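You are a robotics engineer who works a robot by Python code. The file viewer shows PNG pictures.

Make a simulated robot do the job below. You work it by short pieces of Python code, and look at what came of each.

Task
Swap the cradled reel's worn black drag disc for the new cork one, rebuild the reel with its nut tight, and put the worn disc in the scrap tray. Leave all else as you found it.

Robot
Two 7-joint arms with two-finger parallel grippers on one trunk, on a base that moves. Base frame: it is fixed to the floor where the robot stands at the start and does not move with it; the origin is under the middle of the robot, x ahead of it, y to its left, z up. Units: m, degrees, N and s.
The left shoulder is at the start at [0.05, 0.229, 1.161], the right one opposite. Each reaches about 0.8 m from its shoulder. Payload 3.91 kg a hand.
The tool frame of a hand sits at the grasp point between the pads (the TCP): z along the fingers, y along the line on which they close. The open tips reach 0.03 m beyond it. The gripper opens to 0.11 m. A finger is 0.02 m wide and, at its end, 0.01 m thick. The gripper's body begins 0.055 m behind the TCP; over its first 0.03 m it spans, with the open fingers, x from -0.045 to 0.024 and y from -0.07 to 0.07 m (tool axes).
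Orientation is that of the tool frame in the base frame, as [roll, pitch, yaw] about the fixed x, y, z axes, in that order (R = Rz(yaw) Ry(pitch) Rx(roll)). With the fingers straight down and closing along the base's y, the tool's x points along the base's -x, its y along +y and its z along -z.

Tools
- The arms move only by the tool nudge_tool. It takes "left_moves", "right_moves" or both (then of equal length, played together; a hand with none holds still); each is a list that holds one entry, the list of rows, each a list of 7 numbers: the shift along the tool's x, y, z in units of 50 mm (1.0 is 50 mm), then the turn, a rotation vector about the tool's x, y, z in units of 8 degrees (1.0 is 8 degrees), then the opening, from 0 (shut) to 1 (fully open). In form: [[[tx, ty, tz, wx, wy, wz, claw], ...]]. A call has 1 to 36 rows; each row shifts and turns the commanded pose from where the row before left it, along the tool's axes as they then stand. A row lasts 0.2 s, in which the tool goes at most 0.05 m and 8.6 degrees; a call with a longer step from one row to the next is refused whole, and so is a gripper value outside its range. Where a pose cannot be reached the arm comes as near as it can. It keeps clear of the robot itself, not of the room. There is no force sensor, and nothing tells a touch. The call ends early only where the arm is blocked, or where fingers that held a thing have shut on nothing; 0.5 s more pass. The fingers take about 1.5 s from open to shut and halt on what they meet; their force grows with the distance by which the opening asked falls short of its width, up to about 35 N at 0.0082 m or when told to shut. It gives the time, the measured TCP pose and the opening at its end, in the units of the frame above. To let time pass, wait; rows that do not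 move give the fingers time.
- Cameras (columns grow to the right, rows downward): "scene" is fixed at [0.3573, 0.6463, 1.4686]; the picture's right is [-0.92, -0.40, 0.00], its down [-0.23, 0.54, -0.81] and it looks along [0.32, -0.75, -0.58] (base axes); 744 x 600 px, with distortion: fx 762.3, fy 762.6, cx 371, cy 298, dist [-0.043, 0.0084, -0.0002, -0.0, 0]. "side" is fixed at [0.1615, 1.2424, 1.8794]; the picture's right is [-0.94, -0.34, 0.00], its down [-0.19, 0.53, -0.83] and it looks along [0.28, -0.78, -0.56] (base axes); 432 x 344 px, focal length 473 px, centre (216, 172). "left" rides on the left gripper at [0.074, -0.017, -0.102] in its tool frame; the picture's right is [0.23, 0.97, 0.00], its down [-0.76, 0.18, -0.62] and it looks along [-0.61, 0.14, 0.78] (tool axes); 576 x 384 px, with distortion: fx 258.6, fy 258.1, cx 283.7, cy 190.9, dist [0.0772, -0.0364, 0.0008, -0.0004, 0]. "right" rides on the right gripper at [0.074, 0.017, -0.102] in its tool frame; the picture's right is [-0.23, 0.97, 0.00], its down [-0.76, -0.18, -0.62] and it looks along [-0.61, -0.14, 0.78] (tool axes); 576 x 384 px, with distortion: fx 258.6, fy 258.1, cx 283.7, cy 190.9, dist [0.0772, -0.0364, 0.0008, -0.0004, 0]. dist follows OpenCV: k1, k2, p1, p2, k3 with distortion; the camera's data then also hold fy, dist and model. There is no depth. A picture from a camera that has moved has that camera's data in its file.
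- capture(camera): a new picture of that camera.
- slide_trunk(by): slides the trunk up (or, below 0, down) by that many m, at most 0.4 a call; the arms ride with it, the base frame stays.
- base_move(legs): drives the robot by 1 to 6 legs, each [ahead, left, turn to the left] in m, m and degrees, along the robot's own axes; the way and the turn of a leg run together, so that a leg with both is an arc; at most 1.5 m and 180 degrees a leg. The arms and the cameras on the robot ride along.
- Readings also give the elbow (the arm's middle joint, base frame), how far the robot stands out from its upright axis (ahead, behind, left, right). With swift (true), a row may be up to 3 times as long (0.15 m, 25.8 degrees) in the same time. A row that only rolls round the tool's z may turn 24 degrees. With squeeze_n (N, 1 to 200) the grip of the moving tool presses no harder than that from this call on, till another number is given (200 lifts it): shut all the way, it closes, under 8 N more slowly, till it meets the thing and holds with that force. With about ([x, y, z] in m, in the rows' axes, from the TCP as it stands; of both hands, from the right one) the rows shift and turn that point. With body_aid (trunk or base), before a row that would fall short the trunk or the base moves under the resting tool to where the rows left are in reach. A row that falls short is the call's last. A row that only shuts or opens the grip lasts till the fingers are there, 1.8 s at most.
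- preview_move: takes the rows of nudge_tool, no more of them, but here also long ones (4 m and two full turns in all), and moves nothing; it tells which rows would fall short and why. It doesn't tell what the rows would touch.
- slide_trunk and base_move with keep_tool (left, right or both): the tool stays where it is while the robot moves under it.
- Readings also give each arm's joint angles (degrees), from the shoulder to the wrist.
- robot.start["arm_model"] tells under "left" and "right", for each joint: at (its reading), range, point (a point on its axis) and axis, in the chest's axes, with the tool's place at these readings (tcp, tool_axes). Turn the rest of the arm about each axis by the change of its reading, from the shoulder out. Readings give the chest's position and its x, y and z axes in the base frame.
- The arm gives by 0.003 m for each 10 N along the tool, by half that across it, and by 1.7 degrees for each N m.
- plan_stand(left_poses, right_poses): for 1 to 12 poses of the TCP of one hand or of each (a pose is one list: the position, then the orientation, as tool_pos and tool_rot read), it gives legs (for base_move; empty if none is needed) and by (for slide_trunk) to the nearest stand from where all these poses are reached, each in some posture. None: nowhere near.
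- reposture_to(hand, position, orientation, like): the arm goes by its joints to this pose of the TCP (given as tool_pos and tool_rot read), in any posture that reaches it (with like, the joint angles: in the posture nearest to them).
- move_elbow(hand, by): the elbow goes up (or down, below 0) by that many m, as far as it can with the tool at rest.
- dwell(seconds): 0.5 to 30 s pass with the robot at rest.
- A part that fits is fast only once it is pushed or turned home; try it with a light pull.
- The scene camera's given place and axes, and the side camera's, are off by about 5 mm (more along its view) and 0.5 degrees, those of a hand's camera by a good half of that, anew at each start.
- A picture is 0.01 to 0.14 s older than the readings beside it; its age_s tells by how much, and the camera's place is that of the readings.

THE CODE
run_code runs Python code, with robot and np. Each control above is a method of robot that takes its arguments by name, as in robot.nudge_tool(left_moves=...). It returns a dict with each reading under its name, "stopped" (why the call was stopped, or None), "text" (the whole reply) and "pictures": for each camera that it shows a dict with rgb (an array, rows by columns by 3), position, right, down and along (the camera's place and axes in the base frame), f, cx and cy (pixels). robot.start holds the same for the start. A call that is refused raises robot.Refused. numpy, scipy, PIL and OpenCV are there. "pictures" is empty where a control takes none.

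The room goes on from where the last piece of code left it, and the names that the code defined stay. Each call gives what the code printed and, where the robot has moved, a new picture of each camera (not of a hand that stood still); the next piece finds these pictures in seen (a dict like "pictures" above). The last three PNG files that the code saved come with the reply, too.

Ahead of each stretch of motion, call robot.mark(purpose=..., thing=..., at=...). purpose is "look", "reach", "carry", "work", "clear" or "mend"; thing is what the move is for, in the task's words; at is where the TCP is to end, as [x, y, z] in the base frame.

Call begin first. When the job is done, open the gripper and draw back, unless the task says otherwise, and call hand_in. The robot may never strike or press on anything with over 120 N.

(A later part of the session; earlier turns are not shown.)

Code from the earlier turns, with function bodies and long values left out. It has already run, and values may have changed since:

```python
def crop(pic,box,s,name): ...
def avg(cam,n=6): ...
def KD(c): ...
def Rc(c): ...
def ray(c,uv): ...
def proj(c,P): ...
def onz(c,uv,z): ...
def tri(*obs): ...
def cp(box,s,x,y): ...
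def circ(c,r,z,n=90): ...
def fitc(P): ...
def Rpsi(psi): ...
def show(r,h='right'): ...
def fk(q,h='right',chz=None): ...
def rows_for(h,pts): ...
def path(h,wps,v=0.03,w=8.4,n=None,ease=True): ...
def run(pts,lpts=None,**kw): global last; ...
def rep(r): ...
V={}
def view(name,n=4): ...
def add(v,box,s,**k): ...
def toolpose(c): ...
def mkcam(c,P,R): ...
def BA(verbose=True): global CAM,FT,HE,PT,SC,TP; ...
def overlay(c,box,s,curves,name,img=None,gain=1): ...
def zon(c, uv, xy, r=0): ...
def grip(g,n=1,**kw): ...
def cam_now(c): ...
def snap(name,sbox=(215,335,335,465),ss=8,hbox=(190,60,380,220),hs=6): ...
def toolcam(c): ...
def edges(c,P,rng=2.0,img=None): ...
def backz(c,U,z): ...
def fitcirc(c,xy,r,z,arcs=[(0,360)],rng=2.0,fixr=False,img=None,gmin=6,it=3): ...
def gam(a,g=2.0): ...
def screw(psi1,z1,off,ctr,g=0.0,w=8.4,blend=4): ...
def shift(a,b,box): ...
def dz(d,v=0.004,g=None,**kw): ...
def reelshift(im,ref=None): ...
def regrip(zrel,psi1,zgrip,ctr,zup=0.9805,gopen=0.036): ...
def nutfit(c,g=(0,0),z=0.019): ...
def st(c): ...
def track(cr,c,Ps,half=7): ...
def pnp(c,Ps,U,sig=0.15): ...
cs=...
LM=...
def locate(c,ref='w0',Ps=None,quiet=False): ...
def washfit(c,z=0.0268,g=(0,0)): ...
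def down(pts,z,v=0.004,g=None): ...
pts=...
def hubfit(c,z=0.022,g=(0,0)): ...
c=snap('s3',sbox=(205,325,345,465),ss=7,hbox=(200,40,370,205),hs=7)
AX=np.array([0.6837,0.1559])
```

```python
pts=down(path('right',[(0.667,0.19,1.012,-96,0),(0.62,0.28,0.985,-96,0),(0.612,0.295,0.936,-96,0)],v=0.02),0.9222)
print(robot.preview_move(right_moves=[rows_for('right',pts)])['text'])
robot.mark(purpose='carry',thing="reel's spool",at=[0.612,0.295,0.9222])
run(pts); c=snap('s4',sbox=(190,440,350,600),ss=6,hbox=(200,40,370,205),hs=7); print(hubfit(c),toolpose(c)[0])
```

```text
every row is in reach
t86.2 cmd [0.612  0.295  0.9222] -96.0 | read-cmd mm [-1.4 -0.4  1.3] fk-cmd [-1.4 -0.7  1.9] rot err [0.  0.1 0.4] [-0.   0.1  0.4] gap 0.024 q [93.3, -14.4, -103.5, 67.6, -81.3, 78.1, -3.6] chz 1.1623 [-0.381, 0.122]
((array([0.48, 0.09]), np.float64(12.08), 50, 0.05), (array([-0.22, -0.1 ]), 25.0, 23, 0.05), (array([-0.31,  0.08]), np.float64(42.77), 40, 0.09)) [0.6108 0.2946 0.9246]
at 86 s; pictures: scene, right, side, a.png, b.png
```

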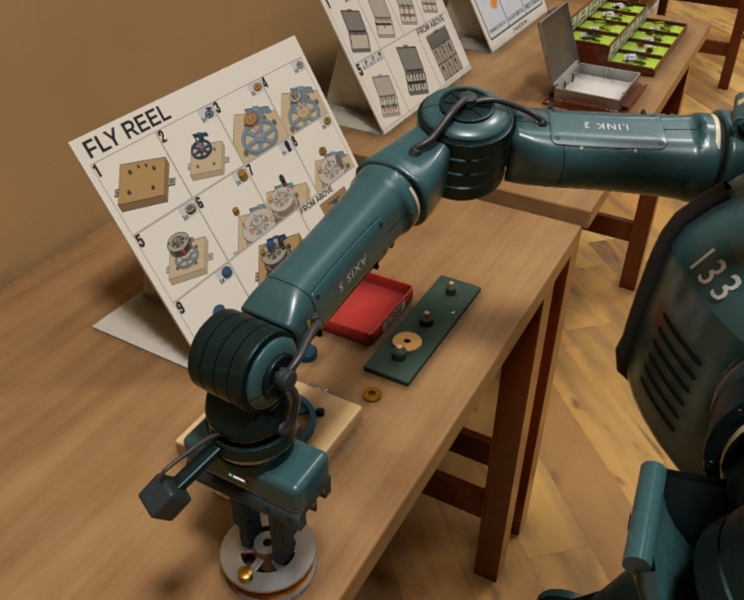

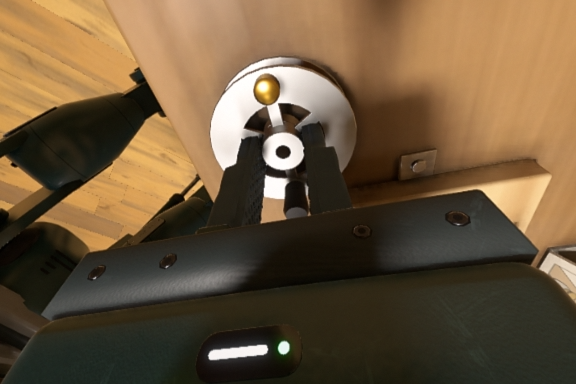

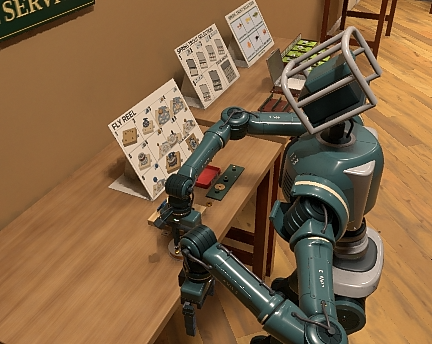

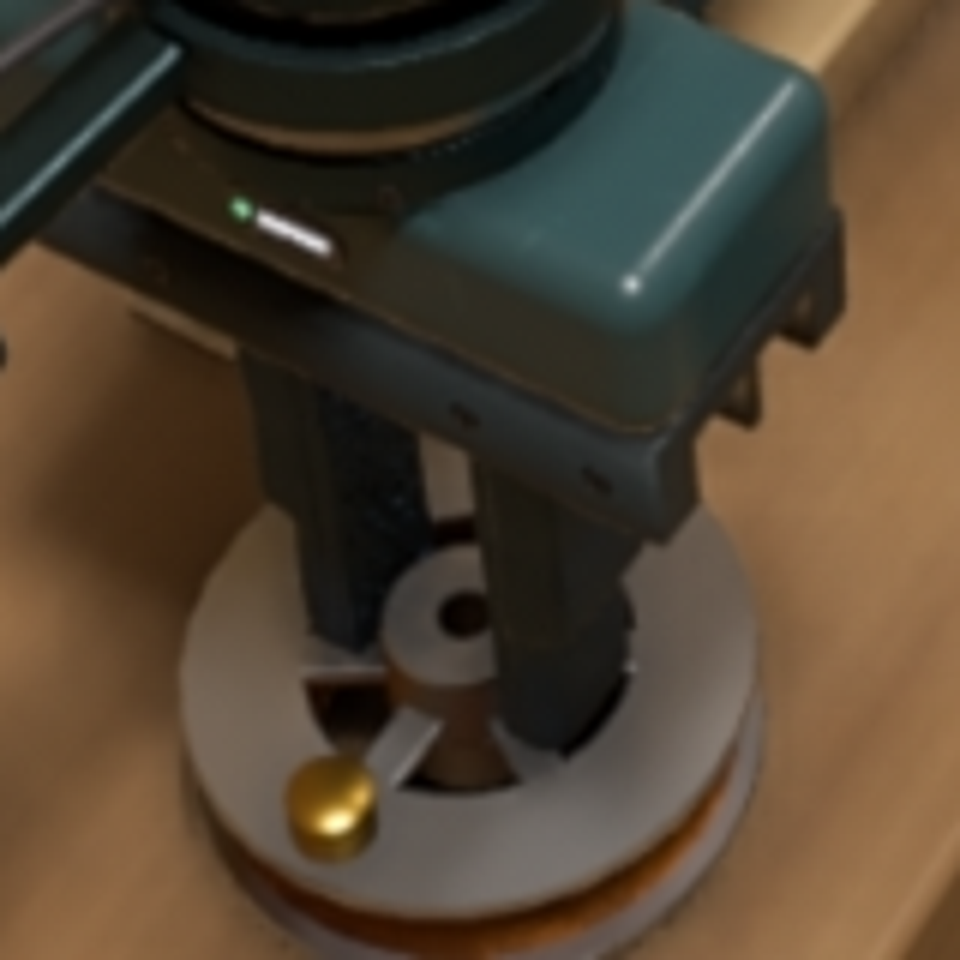

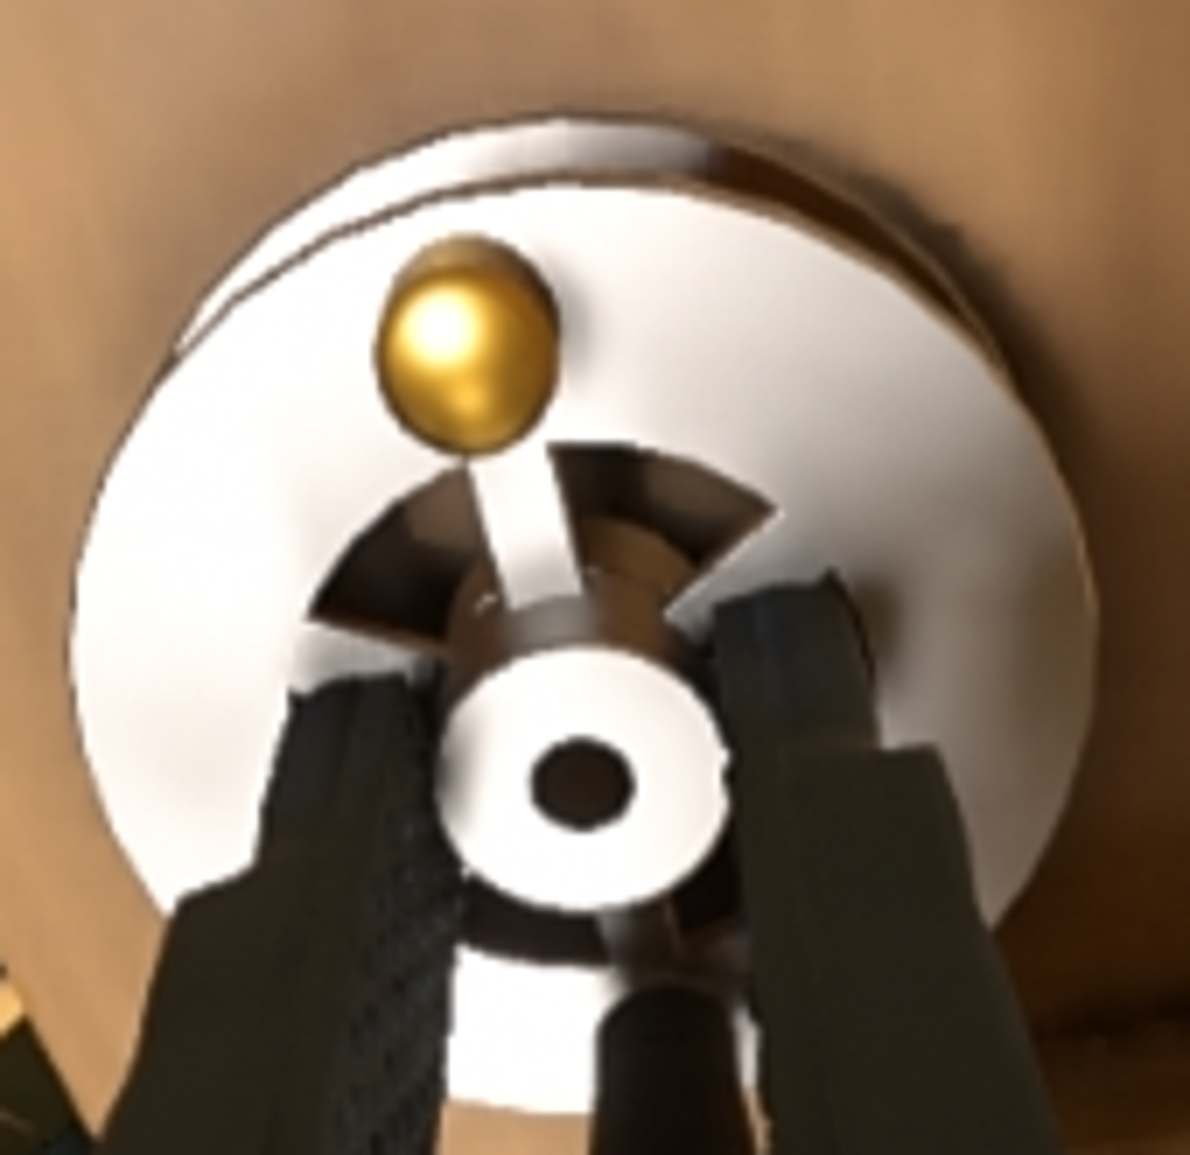

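```python
robot.mark(purpose='clear',thing="reel's spool",at=[0.612,0.295,0.9222])
grip(0.038); c=view('s5'); print(hubfit(c))
robot.mark(purpose='reach',thing="reel's silver drag plate",at=[0.6846,0.1567,0.96])
pts=path('right',[(0.612,0.295,0.955,-96,0.038),(0.63,0.26,0.983,-96,0.042),(0.676,0.172,0.987,-96,0.048),(0.6846,0.1567,0.975,-96,0.05),(0.6846,0.1567,0.958,-96,0.05)],v=0.022)
run(pts); c=snap('d0',sbox=(235,375,310,450),ss=13,hbox=(220,60,345,185),hs=9); P,R,cw=locate(c)
```

```text
t86.8 cmd [0.612  0.295  0.9222] -96.0 | read-cmd mm [-1.3 -0.5  1.2] fk-cmd [-0.5 -0.8  2. ] rot err [0.  0.1 0.4] [-0.   0.   0.3] gap 0.0383 q [93.3, -14.4, -103.5, 67.5, -81.4, 78.1, -3.6] chz 1.1623 [-0.381, 0.122]
((array([1.63, 0.14]), np.float64(11.93), 50, 0.05), (array([0.43, 0.09]), 25.0, 22, 0.09), (array([0.81, 0.21]), np.float64(42.17), 40, 0.09))
t89.5 cmd [0.6846 0.1567 0.958 ] -96.0 | read-cmd mm [-0.8 -0.9  1.2] fk-cmd [-1.  -0.7  0.5] rot err [ 0.3 -0.  -0.2] [ 0.2 -0.  -0.1] gap 0.0479 q [96.6, 8.3, -101.6, 78.3, -81.3, 80.8, -15.2] chz 1.1623 [-0.381, 0.122]
located [683.5  155.97 959.34] minus cmd [-1.1  -0.73  1.34] tilt [ 0.23 -0.05 -0.09] res [ 0.16 -0.02 -0.1   0.1   0.13 -0.17 -0.16  0.1  -0.27  0.09  0.15 -0.09]
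at 89 s; pictures: scene, right, side, a.png, b.png
```

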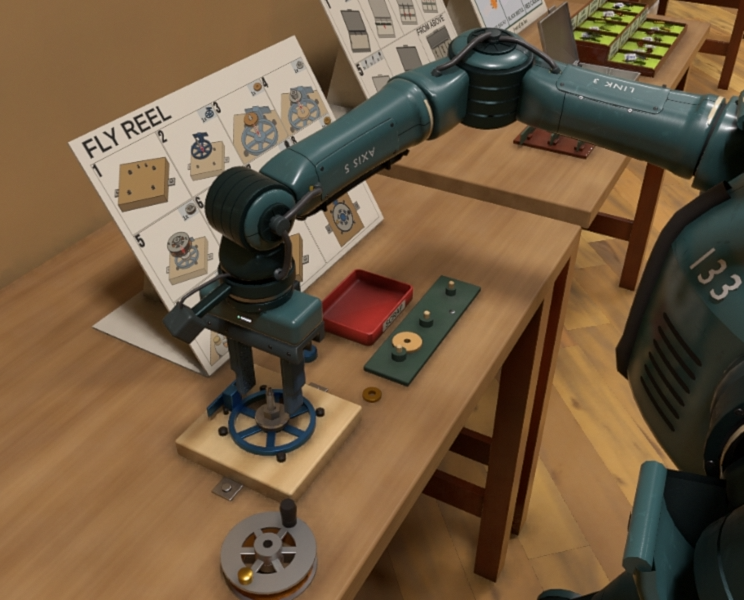

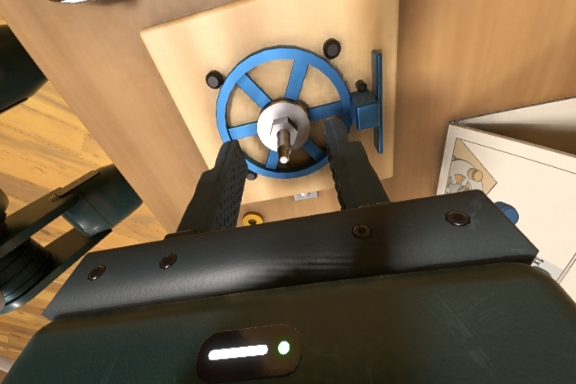

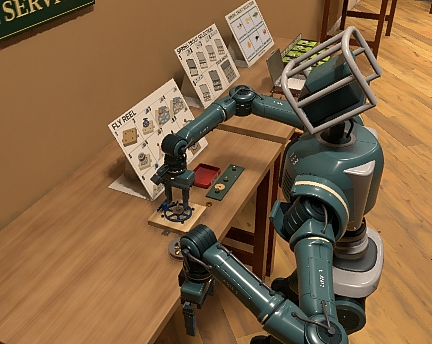

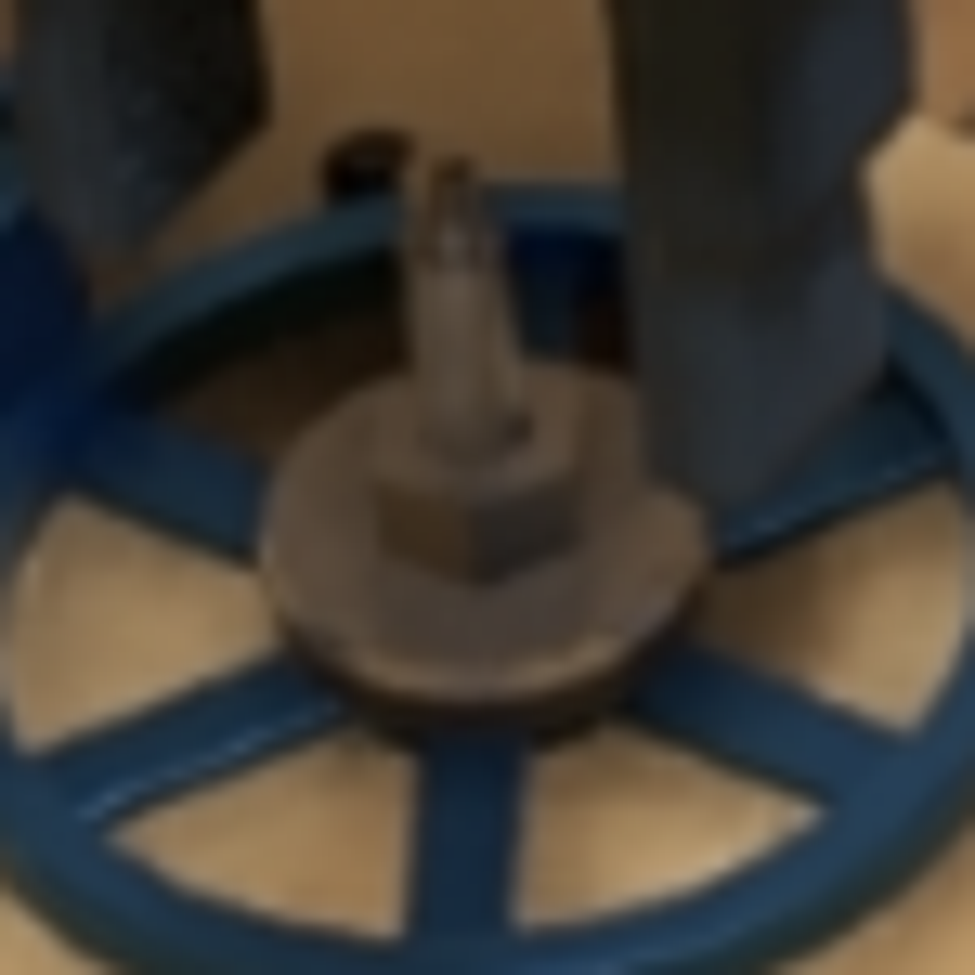

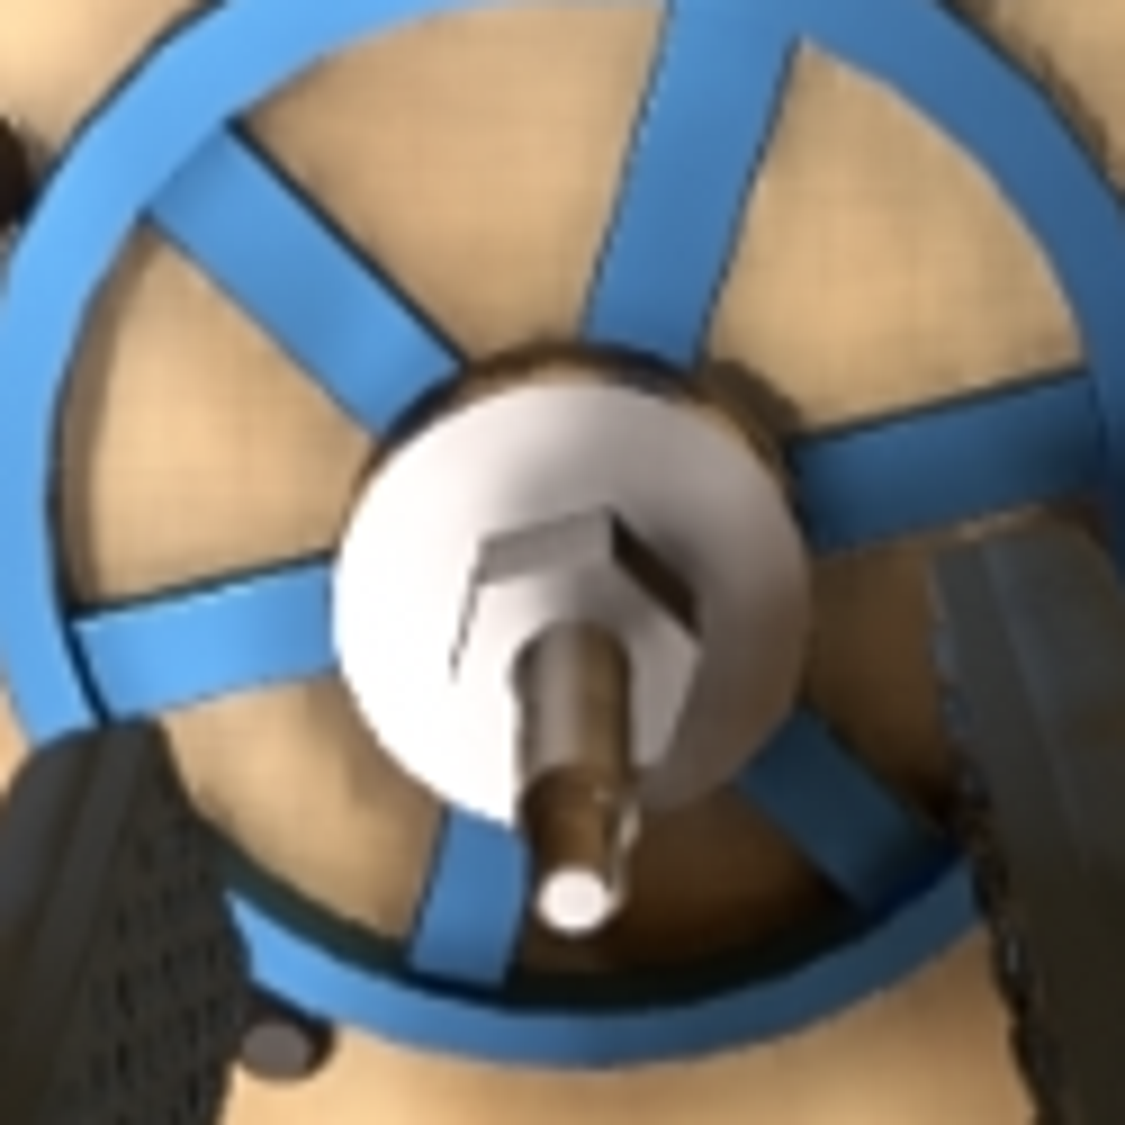

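```python
c=V['d0']; cw=c['cw']; CAM['d0']=cw
hb=(220,60); sb=(235,375)
print('tip',onz(cw,cp(hb,9,572,899),0.9446))
for z in [0.895,0.897,0.899]: print('rim in',z,fitcirc(cw,AX,0.04,z,arcs=[(10,45),(70,105),(130,165),(245,290)]),'out',fitcirc(cw,AX,0.046,z,arcs=[(235,295)],fixr=True))
for z in [0.904,0.906,0.908]: print('plate',z,fitcirc(cw,AX,0.0178,z,arcs=[(-60,240)]))
hexu=[(477,586),(611,557),(702,654),(455,678)]
for z in [0.912,0.914,0.916]:
    H=[onz(cw,cp(hb,9,*u),z) for u in hexu[:3]]; ce=H[0]+H[2]-H[1]; print(z,ce,[ (round(np.linalg.norm(h-ce)*1e3,1),round(np.degrees(np.arctan2(*(h-ce)[1::-1])),1)) for h in H])
h0=onz(cw,cp(hb,9,477,586),0.914)
print('scene hex corner top',zon(SC,cp(sb,13,468,506),h0[:2]),'bottom',zon(SC,cp(sb,13,473,585),h0[:2]))
print('plate top edge',zon(SC,cp(sb,13,480,683),AX,0.018)[2],'plate bottom',zon(SC,cp(sb,13,480,703),AX,0.018)[2],'disc bottom',zon(SC,cp(sb,13,555,745),AX,0.018)[2])
cs=[circ(AX,0.018,0.9055),circ(AX,0.018,0.9025),circ(AX,0.018,0.8975),circ(AX,0.002,0.9446,20),circ(AX,0.046,0.897,200),circ(AX,0.04,0.897,200)]
overlay(SC,(235,375,310,460),13,cs,'a.png',img=c['scene'],gain=1.8); overlay(cw,(210,40,360,190),8,cs,'b.png',gain=1.3)
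```

```text
tip [0.6837 0.1559 0.9446]
Traceback (most recent call last):
  File "code43", line 5, in <module>
    for z in [0.895,0.897,0.899]: print('rim in',z,fitcirc(cw,AX,0.04,z,arcs=[(10,45),(70,105),(130,165),(245,290)]),'out',fitcirc(cw,AX,0.046,z,arcs=[(235,295)],fixr=True))
                                                                                                                           ~~~~~~~^^^^^^^^^^^^^^^^^^^^^^^^^^^^^^^^^^^^^^^^^^
  File "code15", line 20, in fitcirc
    U=np.concatenate(U); Q=backz(c,U,z)[:,:2]*1e3
                           ~~~~~^^^^^^^
  File "code15", line 11, in backz
    K,D=KD(c); n=cv2.undistortPoints(np.array(U,float)[:,None,:],K,D)[:,0]; d=np.c_[n,np.ones(len(n))]@Rc(c)
                 ~~~~~~~~~~~~~~~~~~~^^^^^^^^^^^^^^^^^^^^^^^^^^^^^^^^^
cv2.error: OpenCV(4.12.0) /io/opencv/modules/calib3d/src/undistort.dispatch.cpp:347: error: (-215:Assertion failed) CV_IS_MAT(_src) && CV_IS_MAT(_dst) && (_src->rows == 1 || _src->cols == 1) && (_dst->rows == 1 || _dst->cols == 1) && _src->cols + _src->rows - 1 == _dst->rows + _dst->cols - 1 && (CV_MAT_TYPE(_src->type) == CV_32FC2 || CV_MAT_TYPE(_src->type) == CV_64FC2) && (CV_MAT_TYPE(_dst->type) == CV_32FC2 || CV_MAT_TYPE(_dst->type) == CV_64FC2) in function 'cvUndistortPointsInternal'
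at 89 s; pictures: none, as the robot has not moved
```

```python
for z in [0.895,0.897,0.899]: print('rim in',z,fitcirc(cw,AX,0.04,z,arcs=[(10,45),(70,105),(130,165),(245,290)]))
for z in [0.904,0.906,0.908]: print('plate',z,fitcirc(cw,AX,0.0178,z,arcs=[(-60,240)]))
hexu=[(477,586),(611,557),(702,654),(455,678)]
for z in [0.912,0.914,0.916]:
    H=[onz(cw,cp(hb,9,*u),z) for u in hexu[:3]]; ce=H[0]+H[2]-H[1]; print(z,ce,[ (round(np.linalg.norm(h[:2]-AX)*1e3,1),round(np.degrees(np.arctan2(*(h[:2]-AX)[::-1])),1)) for h in H],np.degrees(np.arctan2(*(H[2]-H[0])[1::-1])))
h0=onz(cw,cp(hb,9,477,586),0.914)
print('scene hex corner top',zon(SC,cp(sb,13,468,506),h0[:2]),'bottom',zon(SC,cp(sb,13,473,585),h0[:2]))
print('plate top edge',zon(SC,cp(sb,13,480,683),AX,0.018)[2],'plate bottom',zon(SC,cp(sb,13,480,703),AX,0.018)[2],'disc bottom',zon(SC,cp(sb,13,555,745),AX,0.018)[2])
cs=[circ(AX,0.018,0.9055),circ(AX,0.018,0.9025),circ(AX,0.018,0.8975),circ(AX,0.002,0.9446,20),circ(AX,0.046,0.897,200),circ(AX,0.04,0.897,200)]
overlay(SC,(235,375,310,460),13,cs,'a.png',img=c['scene'],gain=1.8); overlay(cw,(210,40,360,190),8,cs,'b.png',gain=1.3)
```

```text
rim in 0.895 (array([683.32, 154.17]), np.float64(40.74), 35, 0.08)
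rim in 0.897 (array([683.62, 155.02]), np.float64(40.27), 35, 0.09)
rim in 0.899 (array([683.92, 155.87]), np.float64(39.79), 35, 0.08)
plate 0.904 (array([683.2 , 155.04]), np.float64(17.76), 69, 0.07)
plate 0.906 (array([683.51, 155.92]), np.float64(17.54), 69, 0.07)
plate 0.908 (array([683.83, 156.79]), np.float64(17.33), 68, 0.06)
0.912 [0.6829 0.1543 0.912 ] [(np.float64(8.7), np.float64(122.1)), (np.float64(8.0), np.float64(52.3)), (np.float64(9.1), np.float64(-16.9))] -36.89591523223273
0.914 [0.6832 0.1552 0.914 ] [(np.float64(9.2), np.float64(117.4)), (np.float64(8.8), np.float64(54.3)), (np.float64(9.1), np.float64(-10.8))] -36.89591523223261
0.916 [0.6836 0.1562 0.916 ] [(np.float64(9.8), np.float64(113.2)), (np.float64(9.7), np.float64(55.9)), (np.float64(9.2), np.float64(-4.7))] -36.89591523223272
scene hex corner top [0.6796 0.1642 0.9148] bottom [0.6799 0.1644 0.9062]
plate top edge 0.9040043970033774 plate bottom 0.9017883556108129 disc bottom 0.8958358847306688
at 89 s; pictures: a.png, b.png
```

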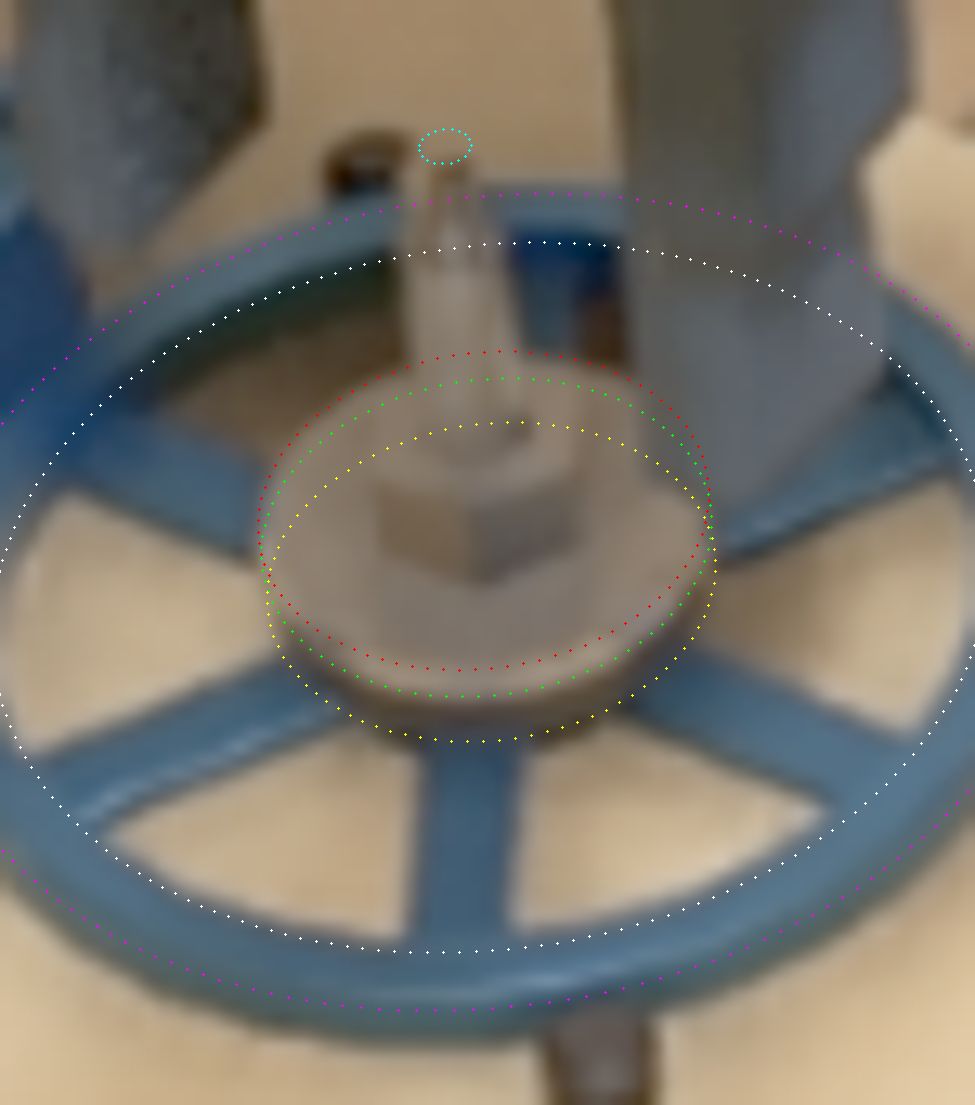

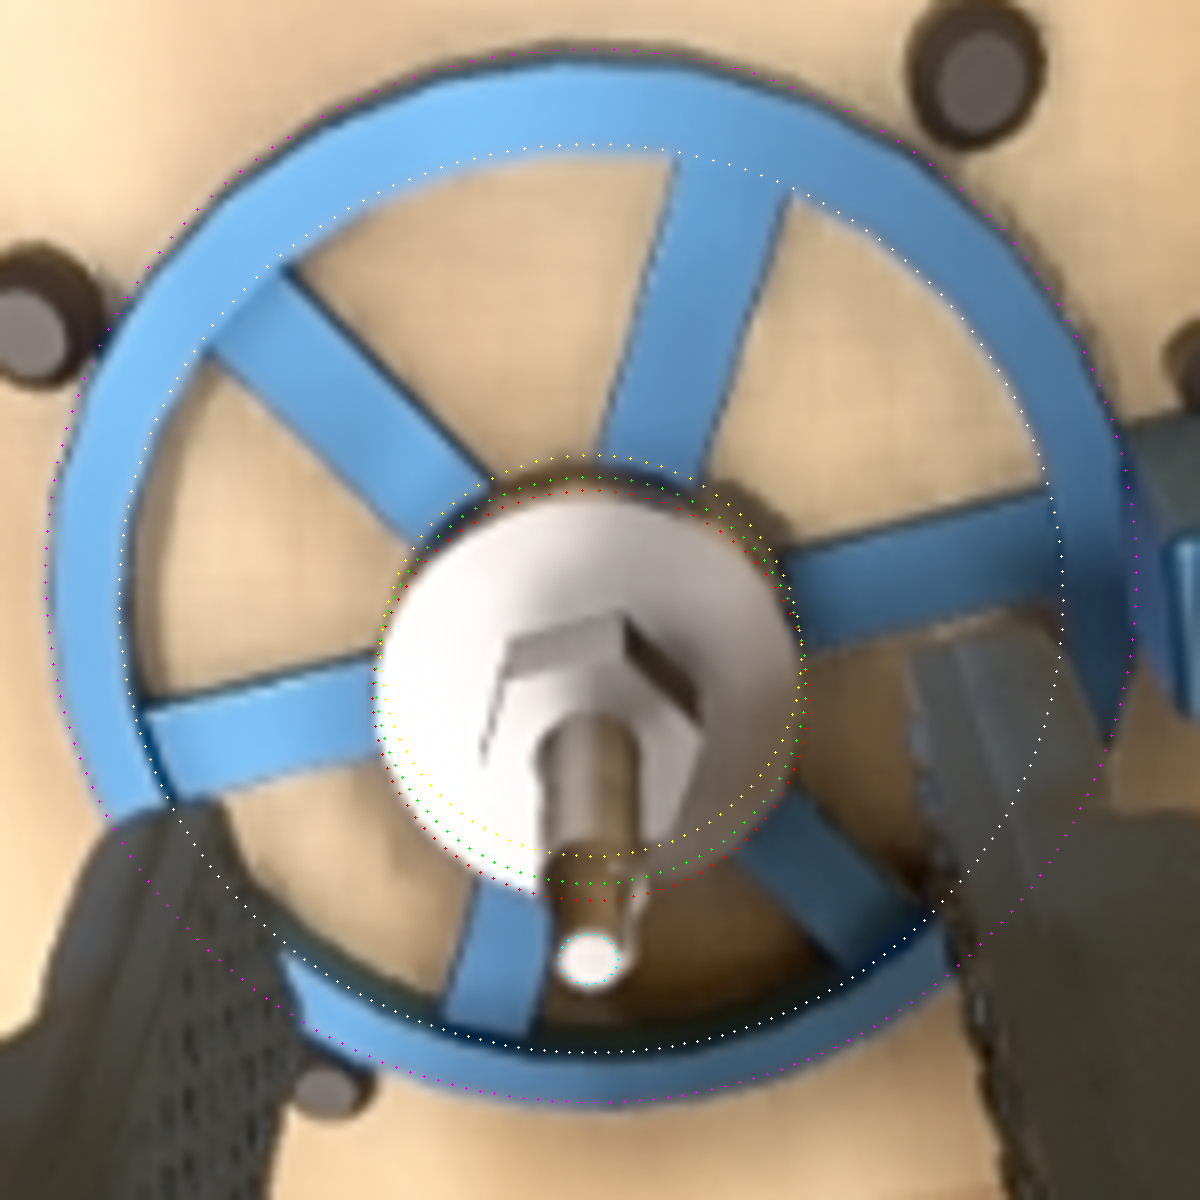

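```python
robot.mark(purpose='reach',thing="reel's silver drag plate",at=[0.6847,0.1567,0.9359])
run(path('right',[(0.6847,0.1567,0.942,-67,0.030),(0.6847,0.1567,0.9359,-67.2,0.027)],v=0.005,w=7)); c=snap('d1',sbox=(235,375,310,450),ss=13,hbox=(220,70,345,195),hs=9)
print(proj(cam_now(c),LM)); P,R,cw=locate(c)
def platefit(c,z=0.0315,g=(0,0),r=0.0175): return fitcirc(toolcam(c),g,r,z,arcs=[(-50,50),(165,195)],rng=2.5)
print(platefit(c), 'tip',fitcirc(toolcam(c),(0,0),0.002,P[2]-0.9446,rng=2))
```

```text
t91.4 cmd [0.6847 0.1567 0.9359] -67.2 | read-cmd mm [-1.  -1.7  1.2] fk-cmd [-0.7 -1.   0.7] rot err [0.2 0.1 0.1] [ 0.2  0.1 -0. ] gap 0.0259 q [93.6, 8.2, -101.5, 77.8, -84.0, 79.9, -44.0] chz 1.1623 [-0.381, 0.122]
[[170.4747 -53.2821]
 [346.4453 227.3575]
 [365.8905  96.5587]
 [233.4652  57.033 ]
 [371.0384 143.1312]
 [407.3711 215.2134]]
located [683.98 156.98 941.07] minus cmd [-0.72  0.28  5.17] tilt [ 0.21  0.01 -0.01] res [  0.06 -97.55   2.47  -4.46  -2.22  -0.14   0.25   0.63  -0.48   0.43   0.23   3.34]
(array([0.63, 0.26]), np.float64(18.1), 29, 0.13) tip (array([1.12, 0.54]), np.float64(2.0), 57, 0.08)
at 91 s; pictures: scene, right, side, a.png, b.png
```

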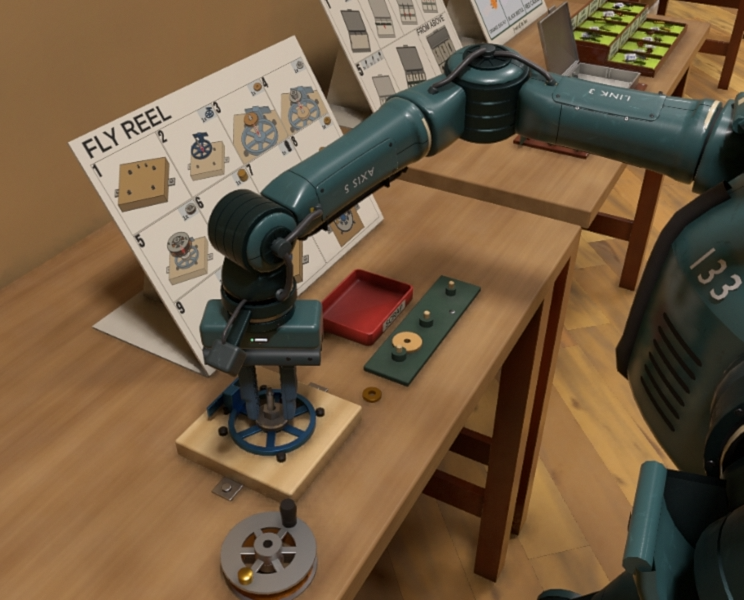

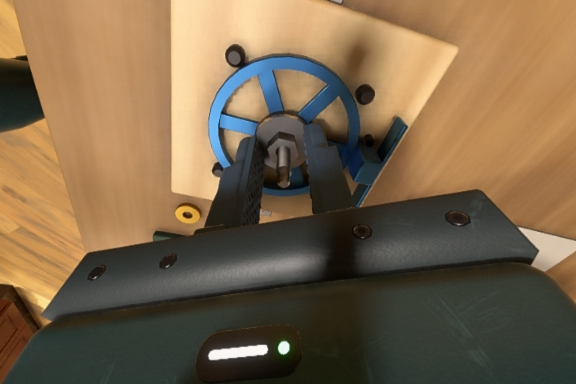

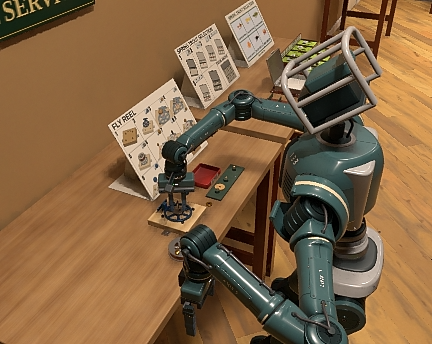

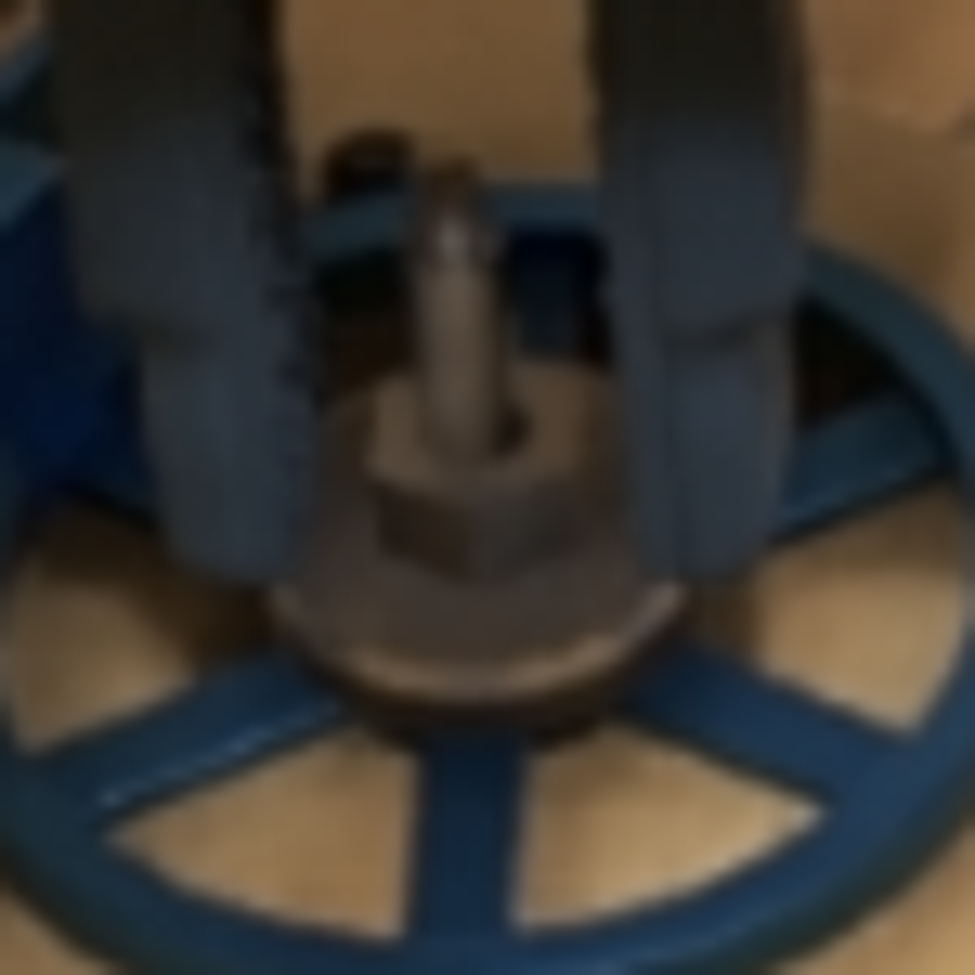

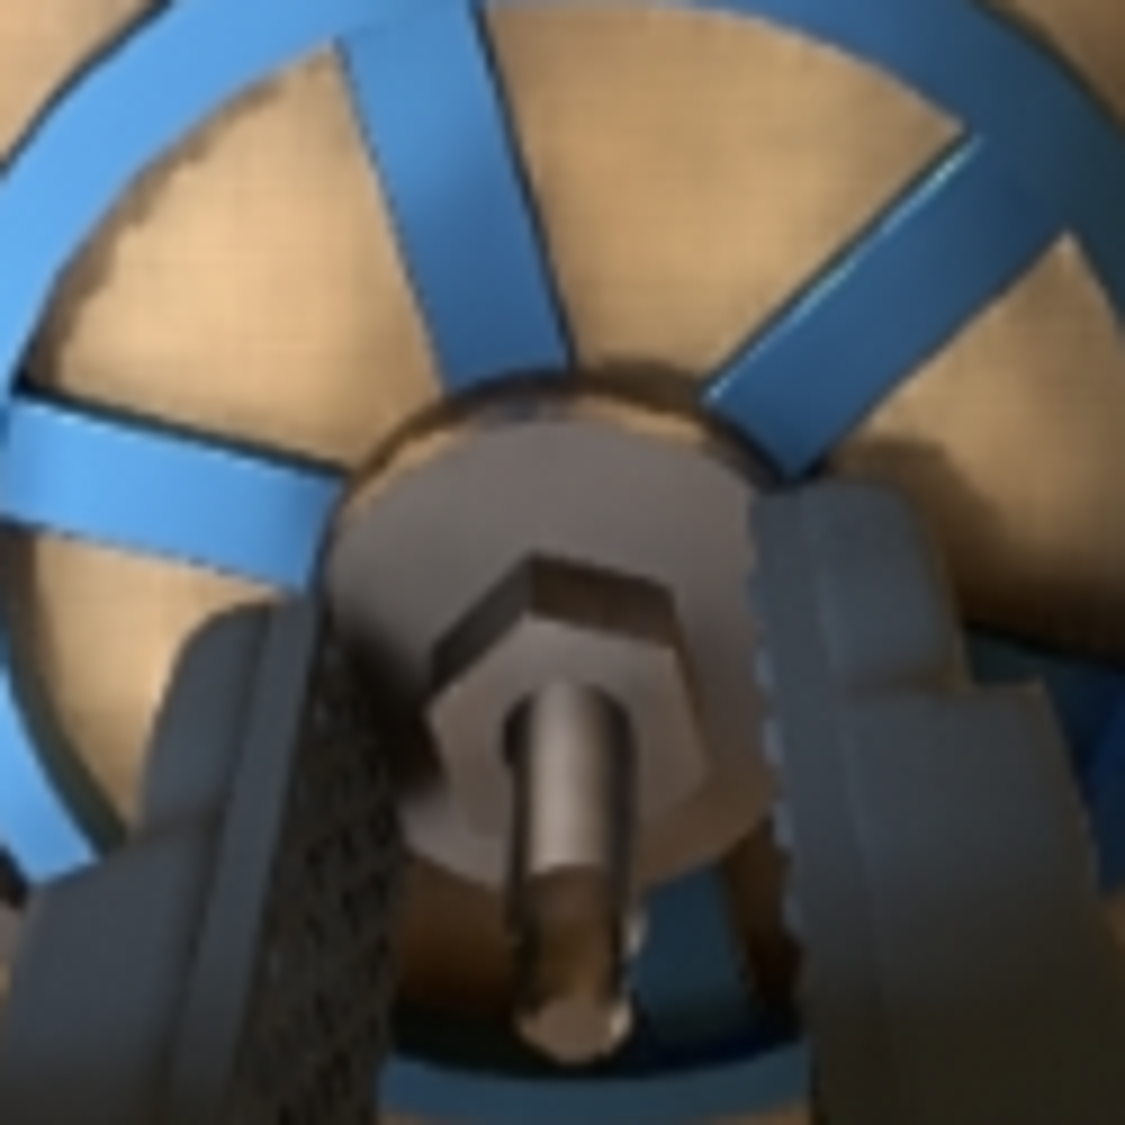

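```python
grip(0.0,2,squeeze_n=15); c=snap('d2',sbox=(235,375,310,450),ss=13,hbox=(220,70,345,195),hs=9)
crop(V['d1'],(160,20,470,240),4.5,'c.png'); print(platefit(c),toolpose(c)[0])
```

```text
t92.6 cmd [0.6847 0.1567 0.9359] -67.2 | read-cmd mm [-1.  -1.6  1.2] fk-cmd [-0.7 -1.   0.7] rot err [0.2 0.1 0.1] [ 0.2  0.1 -0. ] gap 0.0156 q [93.6, 8.2, -101.5, 77.8, -84.0, 79.9, -44.0] chz 1.1623 [-0.381, 0.122]
(array([0.5 , 0.16]), np.float64(18.25), 26, 0.12) [0.6838 0.1557 0.9369]
at 93 s; pictures: scene, right, side, a.png, b.png, c.png
```

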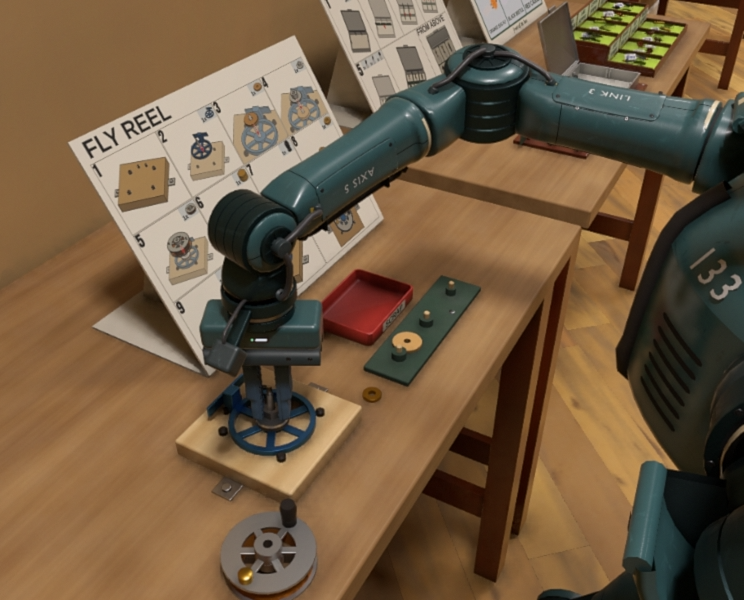

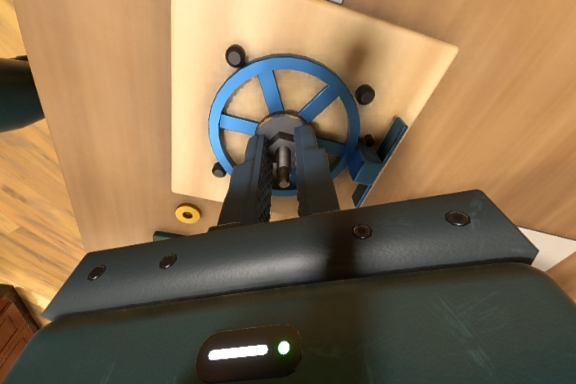

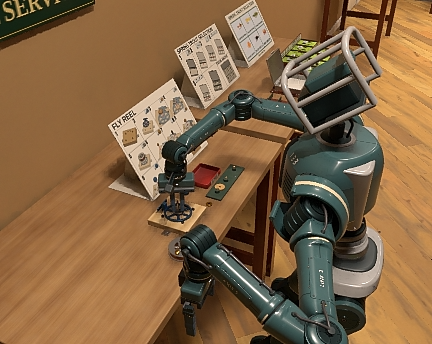

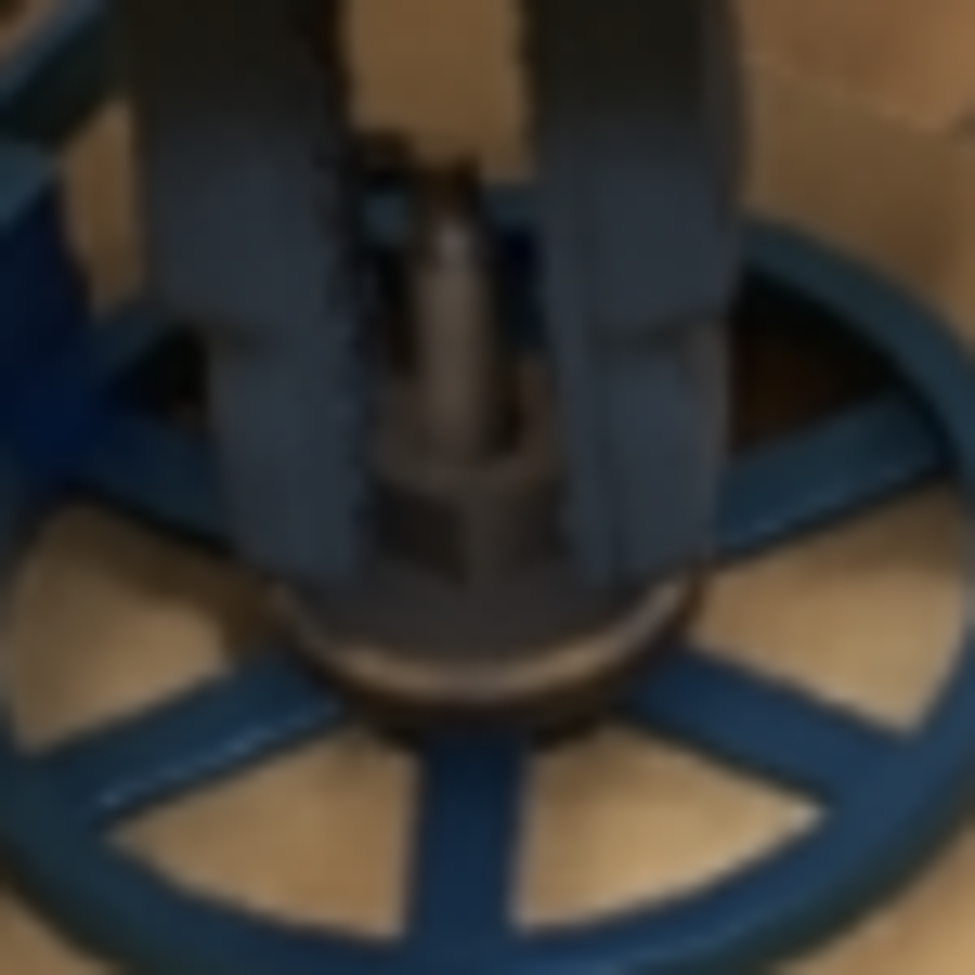

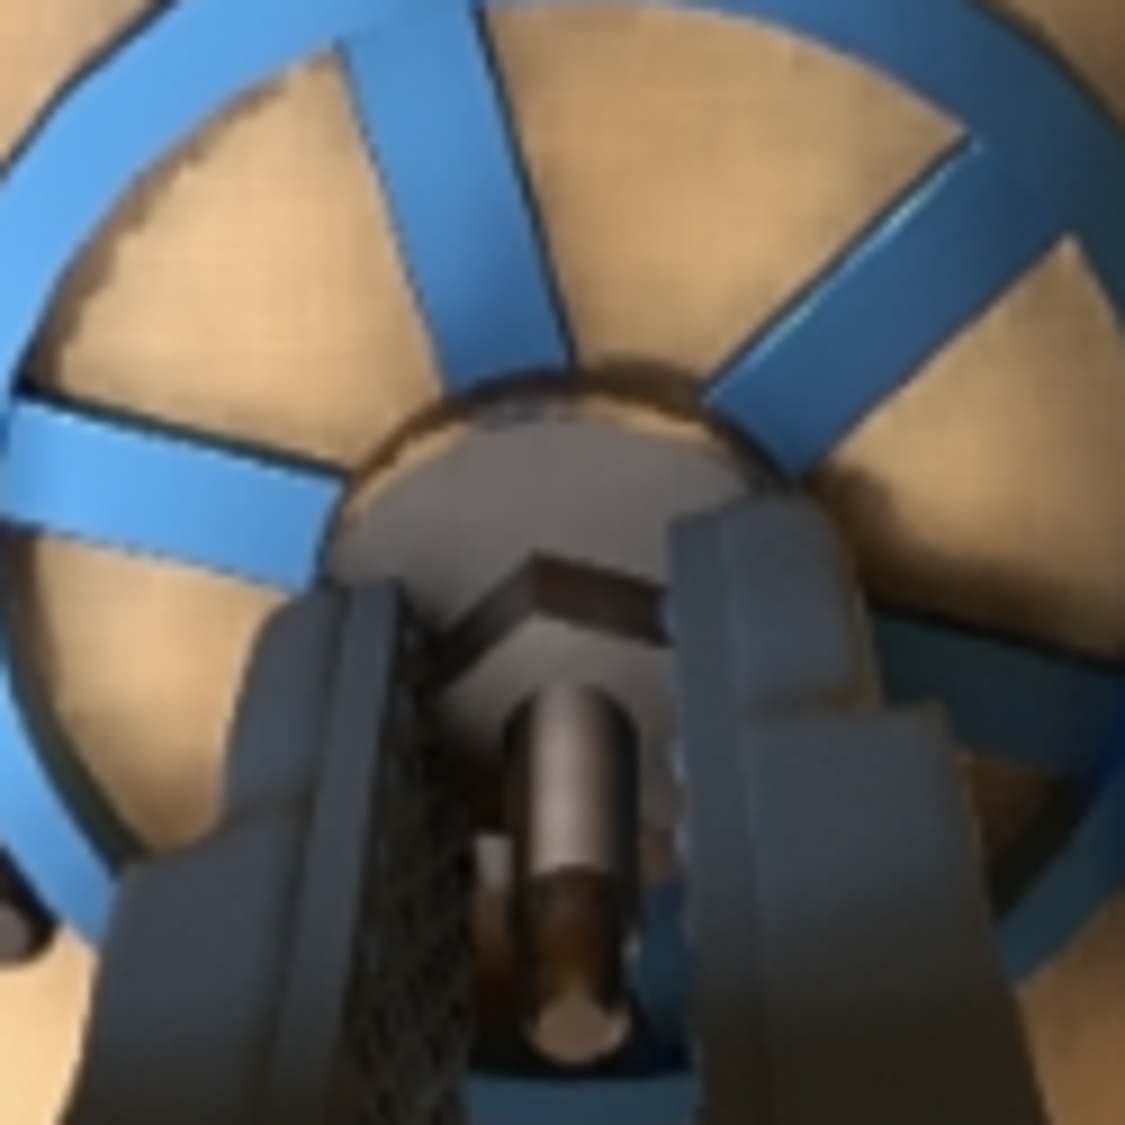

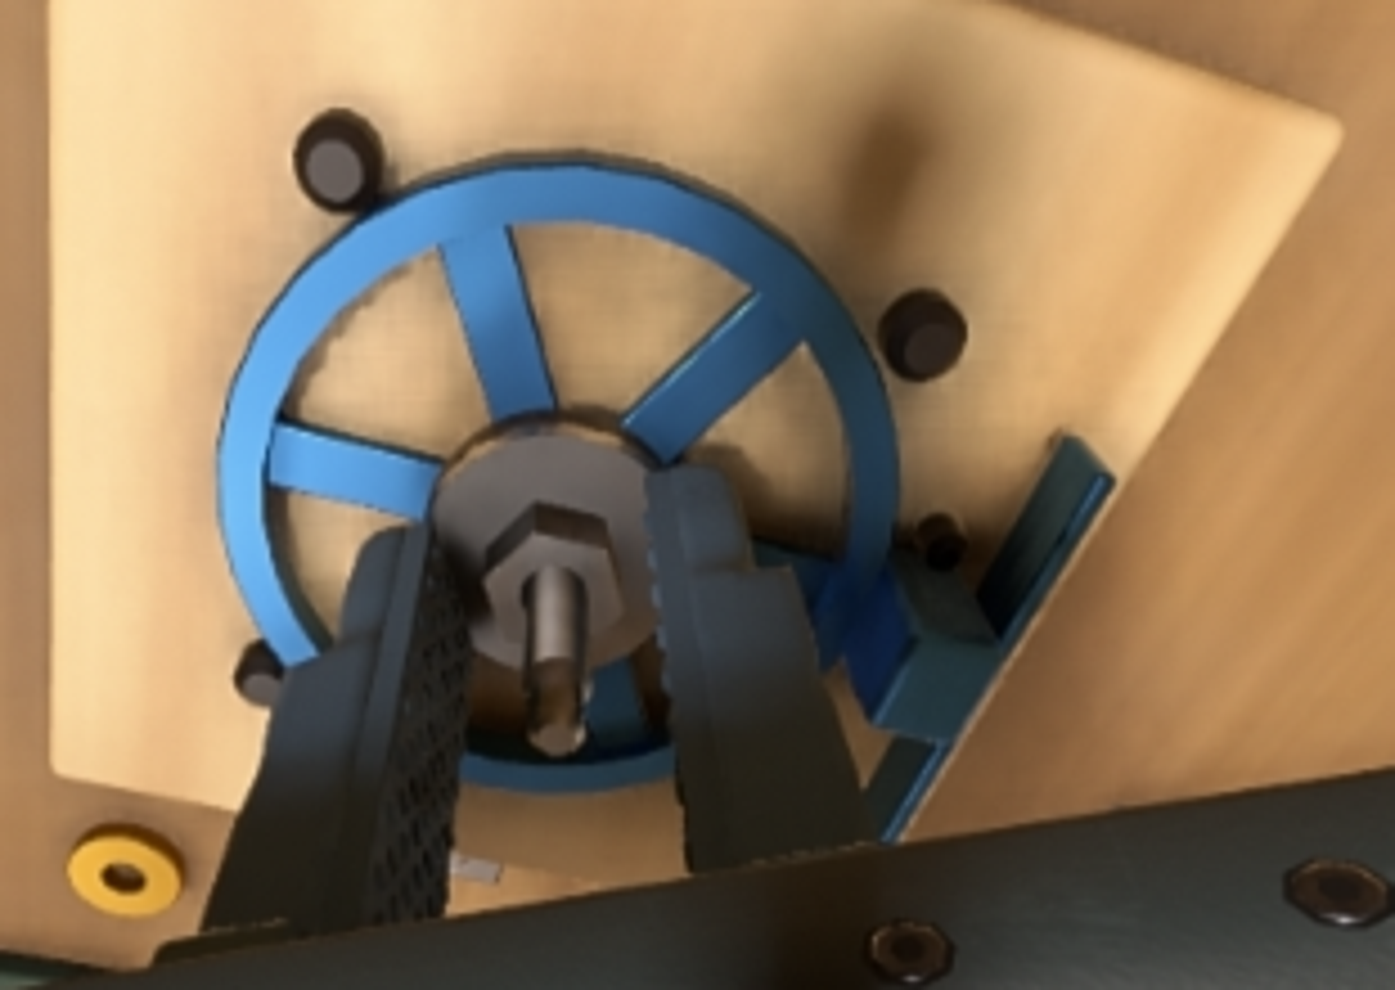

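```python
c=V['d1']; bx=(160,20)
TIP=np.array([0.6837,0.1559,0.9446])
Ps=np.array([LM[3],PT['pinBL'],PT['pinFR'],PT['cFR'],PT['tRb'],TIP]); U=np.array([cp(bx,4.5,*u) for u in [(334,171),(926,343),(259,688),(51,775),(497,884),(556,734)]])
P,R,cw,e=pnp(c,Ps,U,sig=0.3); print(P,e); CAM['d1']=cw
WASH=onz(cw,cp(bx,4.5,124,877),0.874); print('washer',WASH)
LM2=np.array([onz(cw,cp(bx,4.5,*u),z) for u,z in [((334,171),0.8982),((926,343),0.8982),((51,775),0.89),((1346,122),0.89),((124,877),0.874)]])
locate(V['d2'],'d1',LM2)
robot.mark(purpose='carry',thing="reel's silver drag plate",at=[0.577,0.145,0.903])
dz(0.052,v=0.006); c=snap('d3',sbox=(235,350,310,450),ss=11,hbox=(220,60,345,185),hs=9); locate(c,'d1',LM2); print(platefit(c))
```

```text
[0.6837 0.1556 0.9373] [-0.34 -0.82  0.23  0.32  1.07  0.08  0.93 -0.25 -0.42 -0.02 -0.59  0.45]
washer [0.614  0.0545 0.874 ]
located [683.78 155.69 937.23] minus cmd [-0.92 -1.01  1.33] tilt [0.24 0.05 0.04] res [-0.12  0.    0.02  0.02 -0.01 -0.05  0.07  0.07  0.07 -0.07]
t94.8 cmd [0.6847 0.1567 0.9879] -67.2 | read-cmd mm [-1.  -1.   1.9] fk-cmd [-1.1 -0.9  2. ] rot err [0.2 0.1 0.1] [0.2 0.1 0.1] gap 0.0156 q [99.1, 8.6, -99.3, 78.2, -79.4, 84.0, -44.5] chz 1.162 [-0.381, 0.122]
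located [683.68 155.71 990.08] minus cmd [-1.02 -0.99  2.18] tilt [0.24 0.02 0.07] res [-0.13  0.01 -0.14 -0.35 -0.02  0.09  0.23  0.41  0.13 -0.19]
(array([0.57, 0.07]), np.float64(18.19), 28, 0.07)
at 95 s; pictures: scene, right, side, a.png, b.png
```

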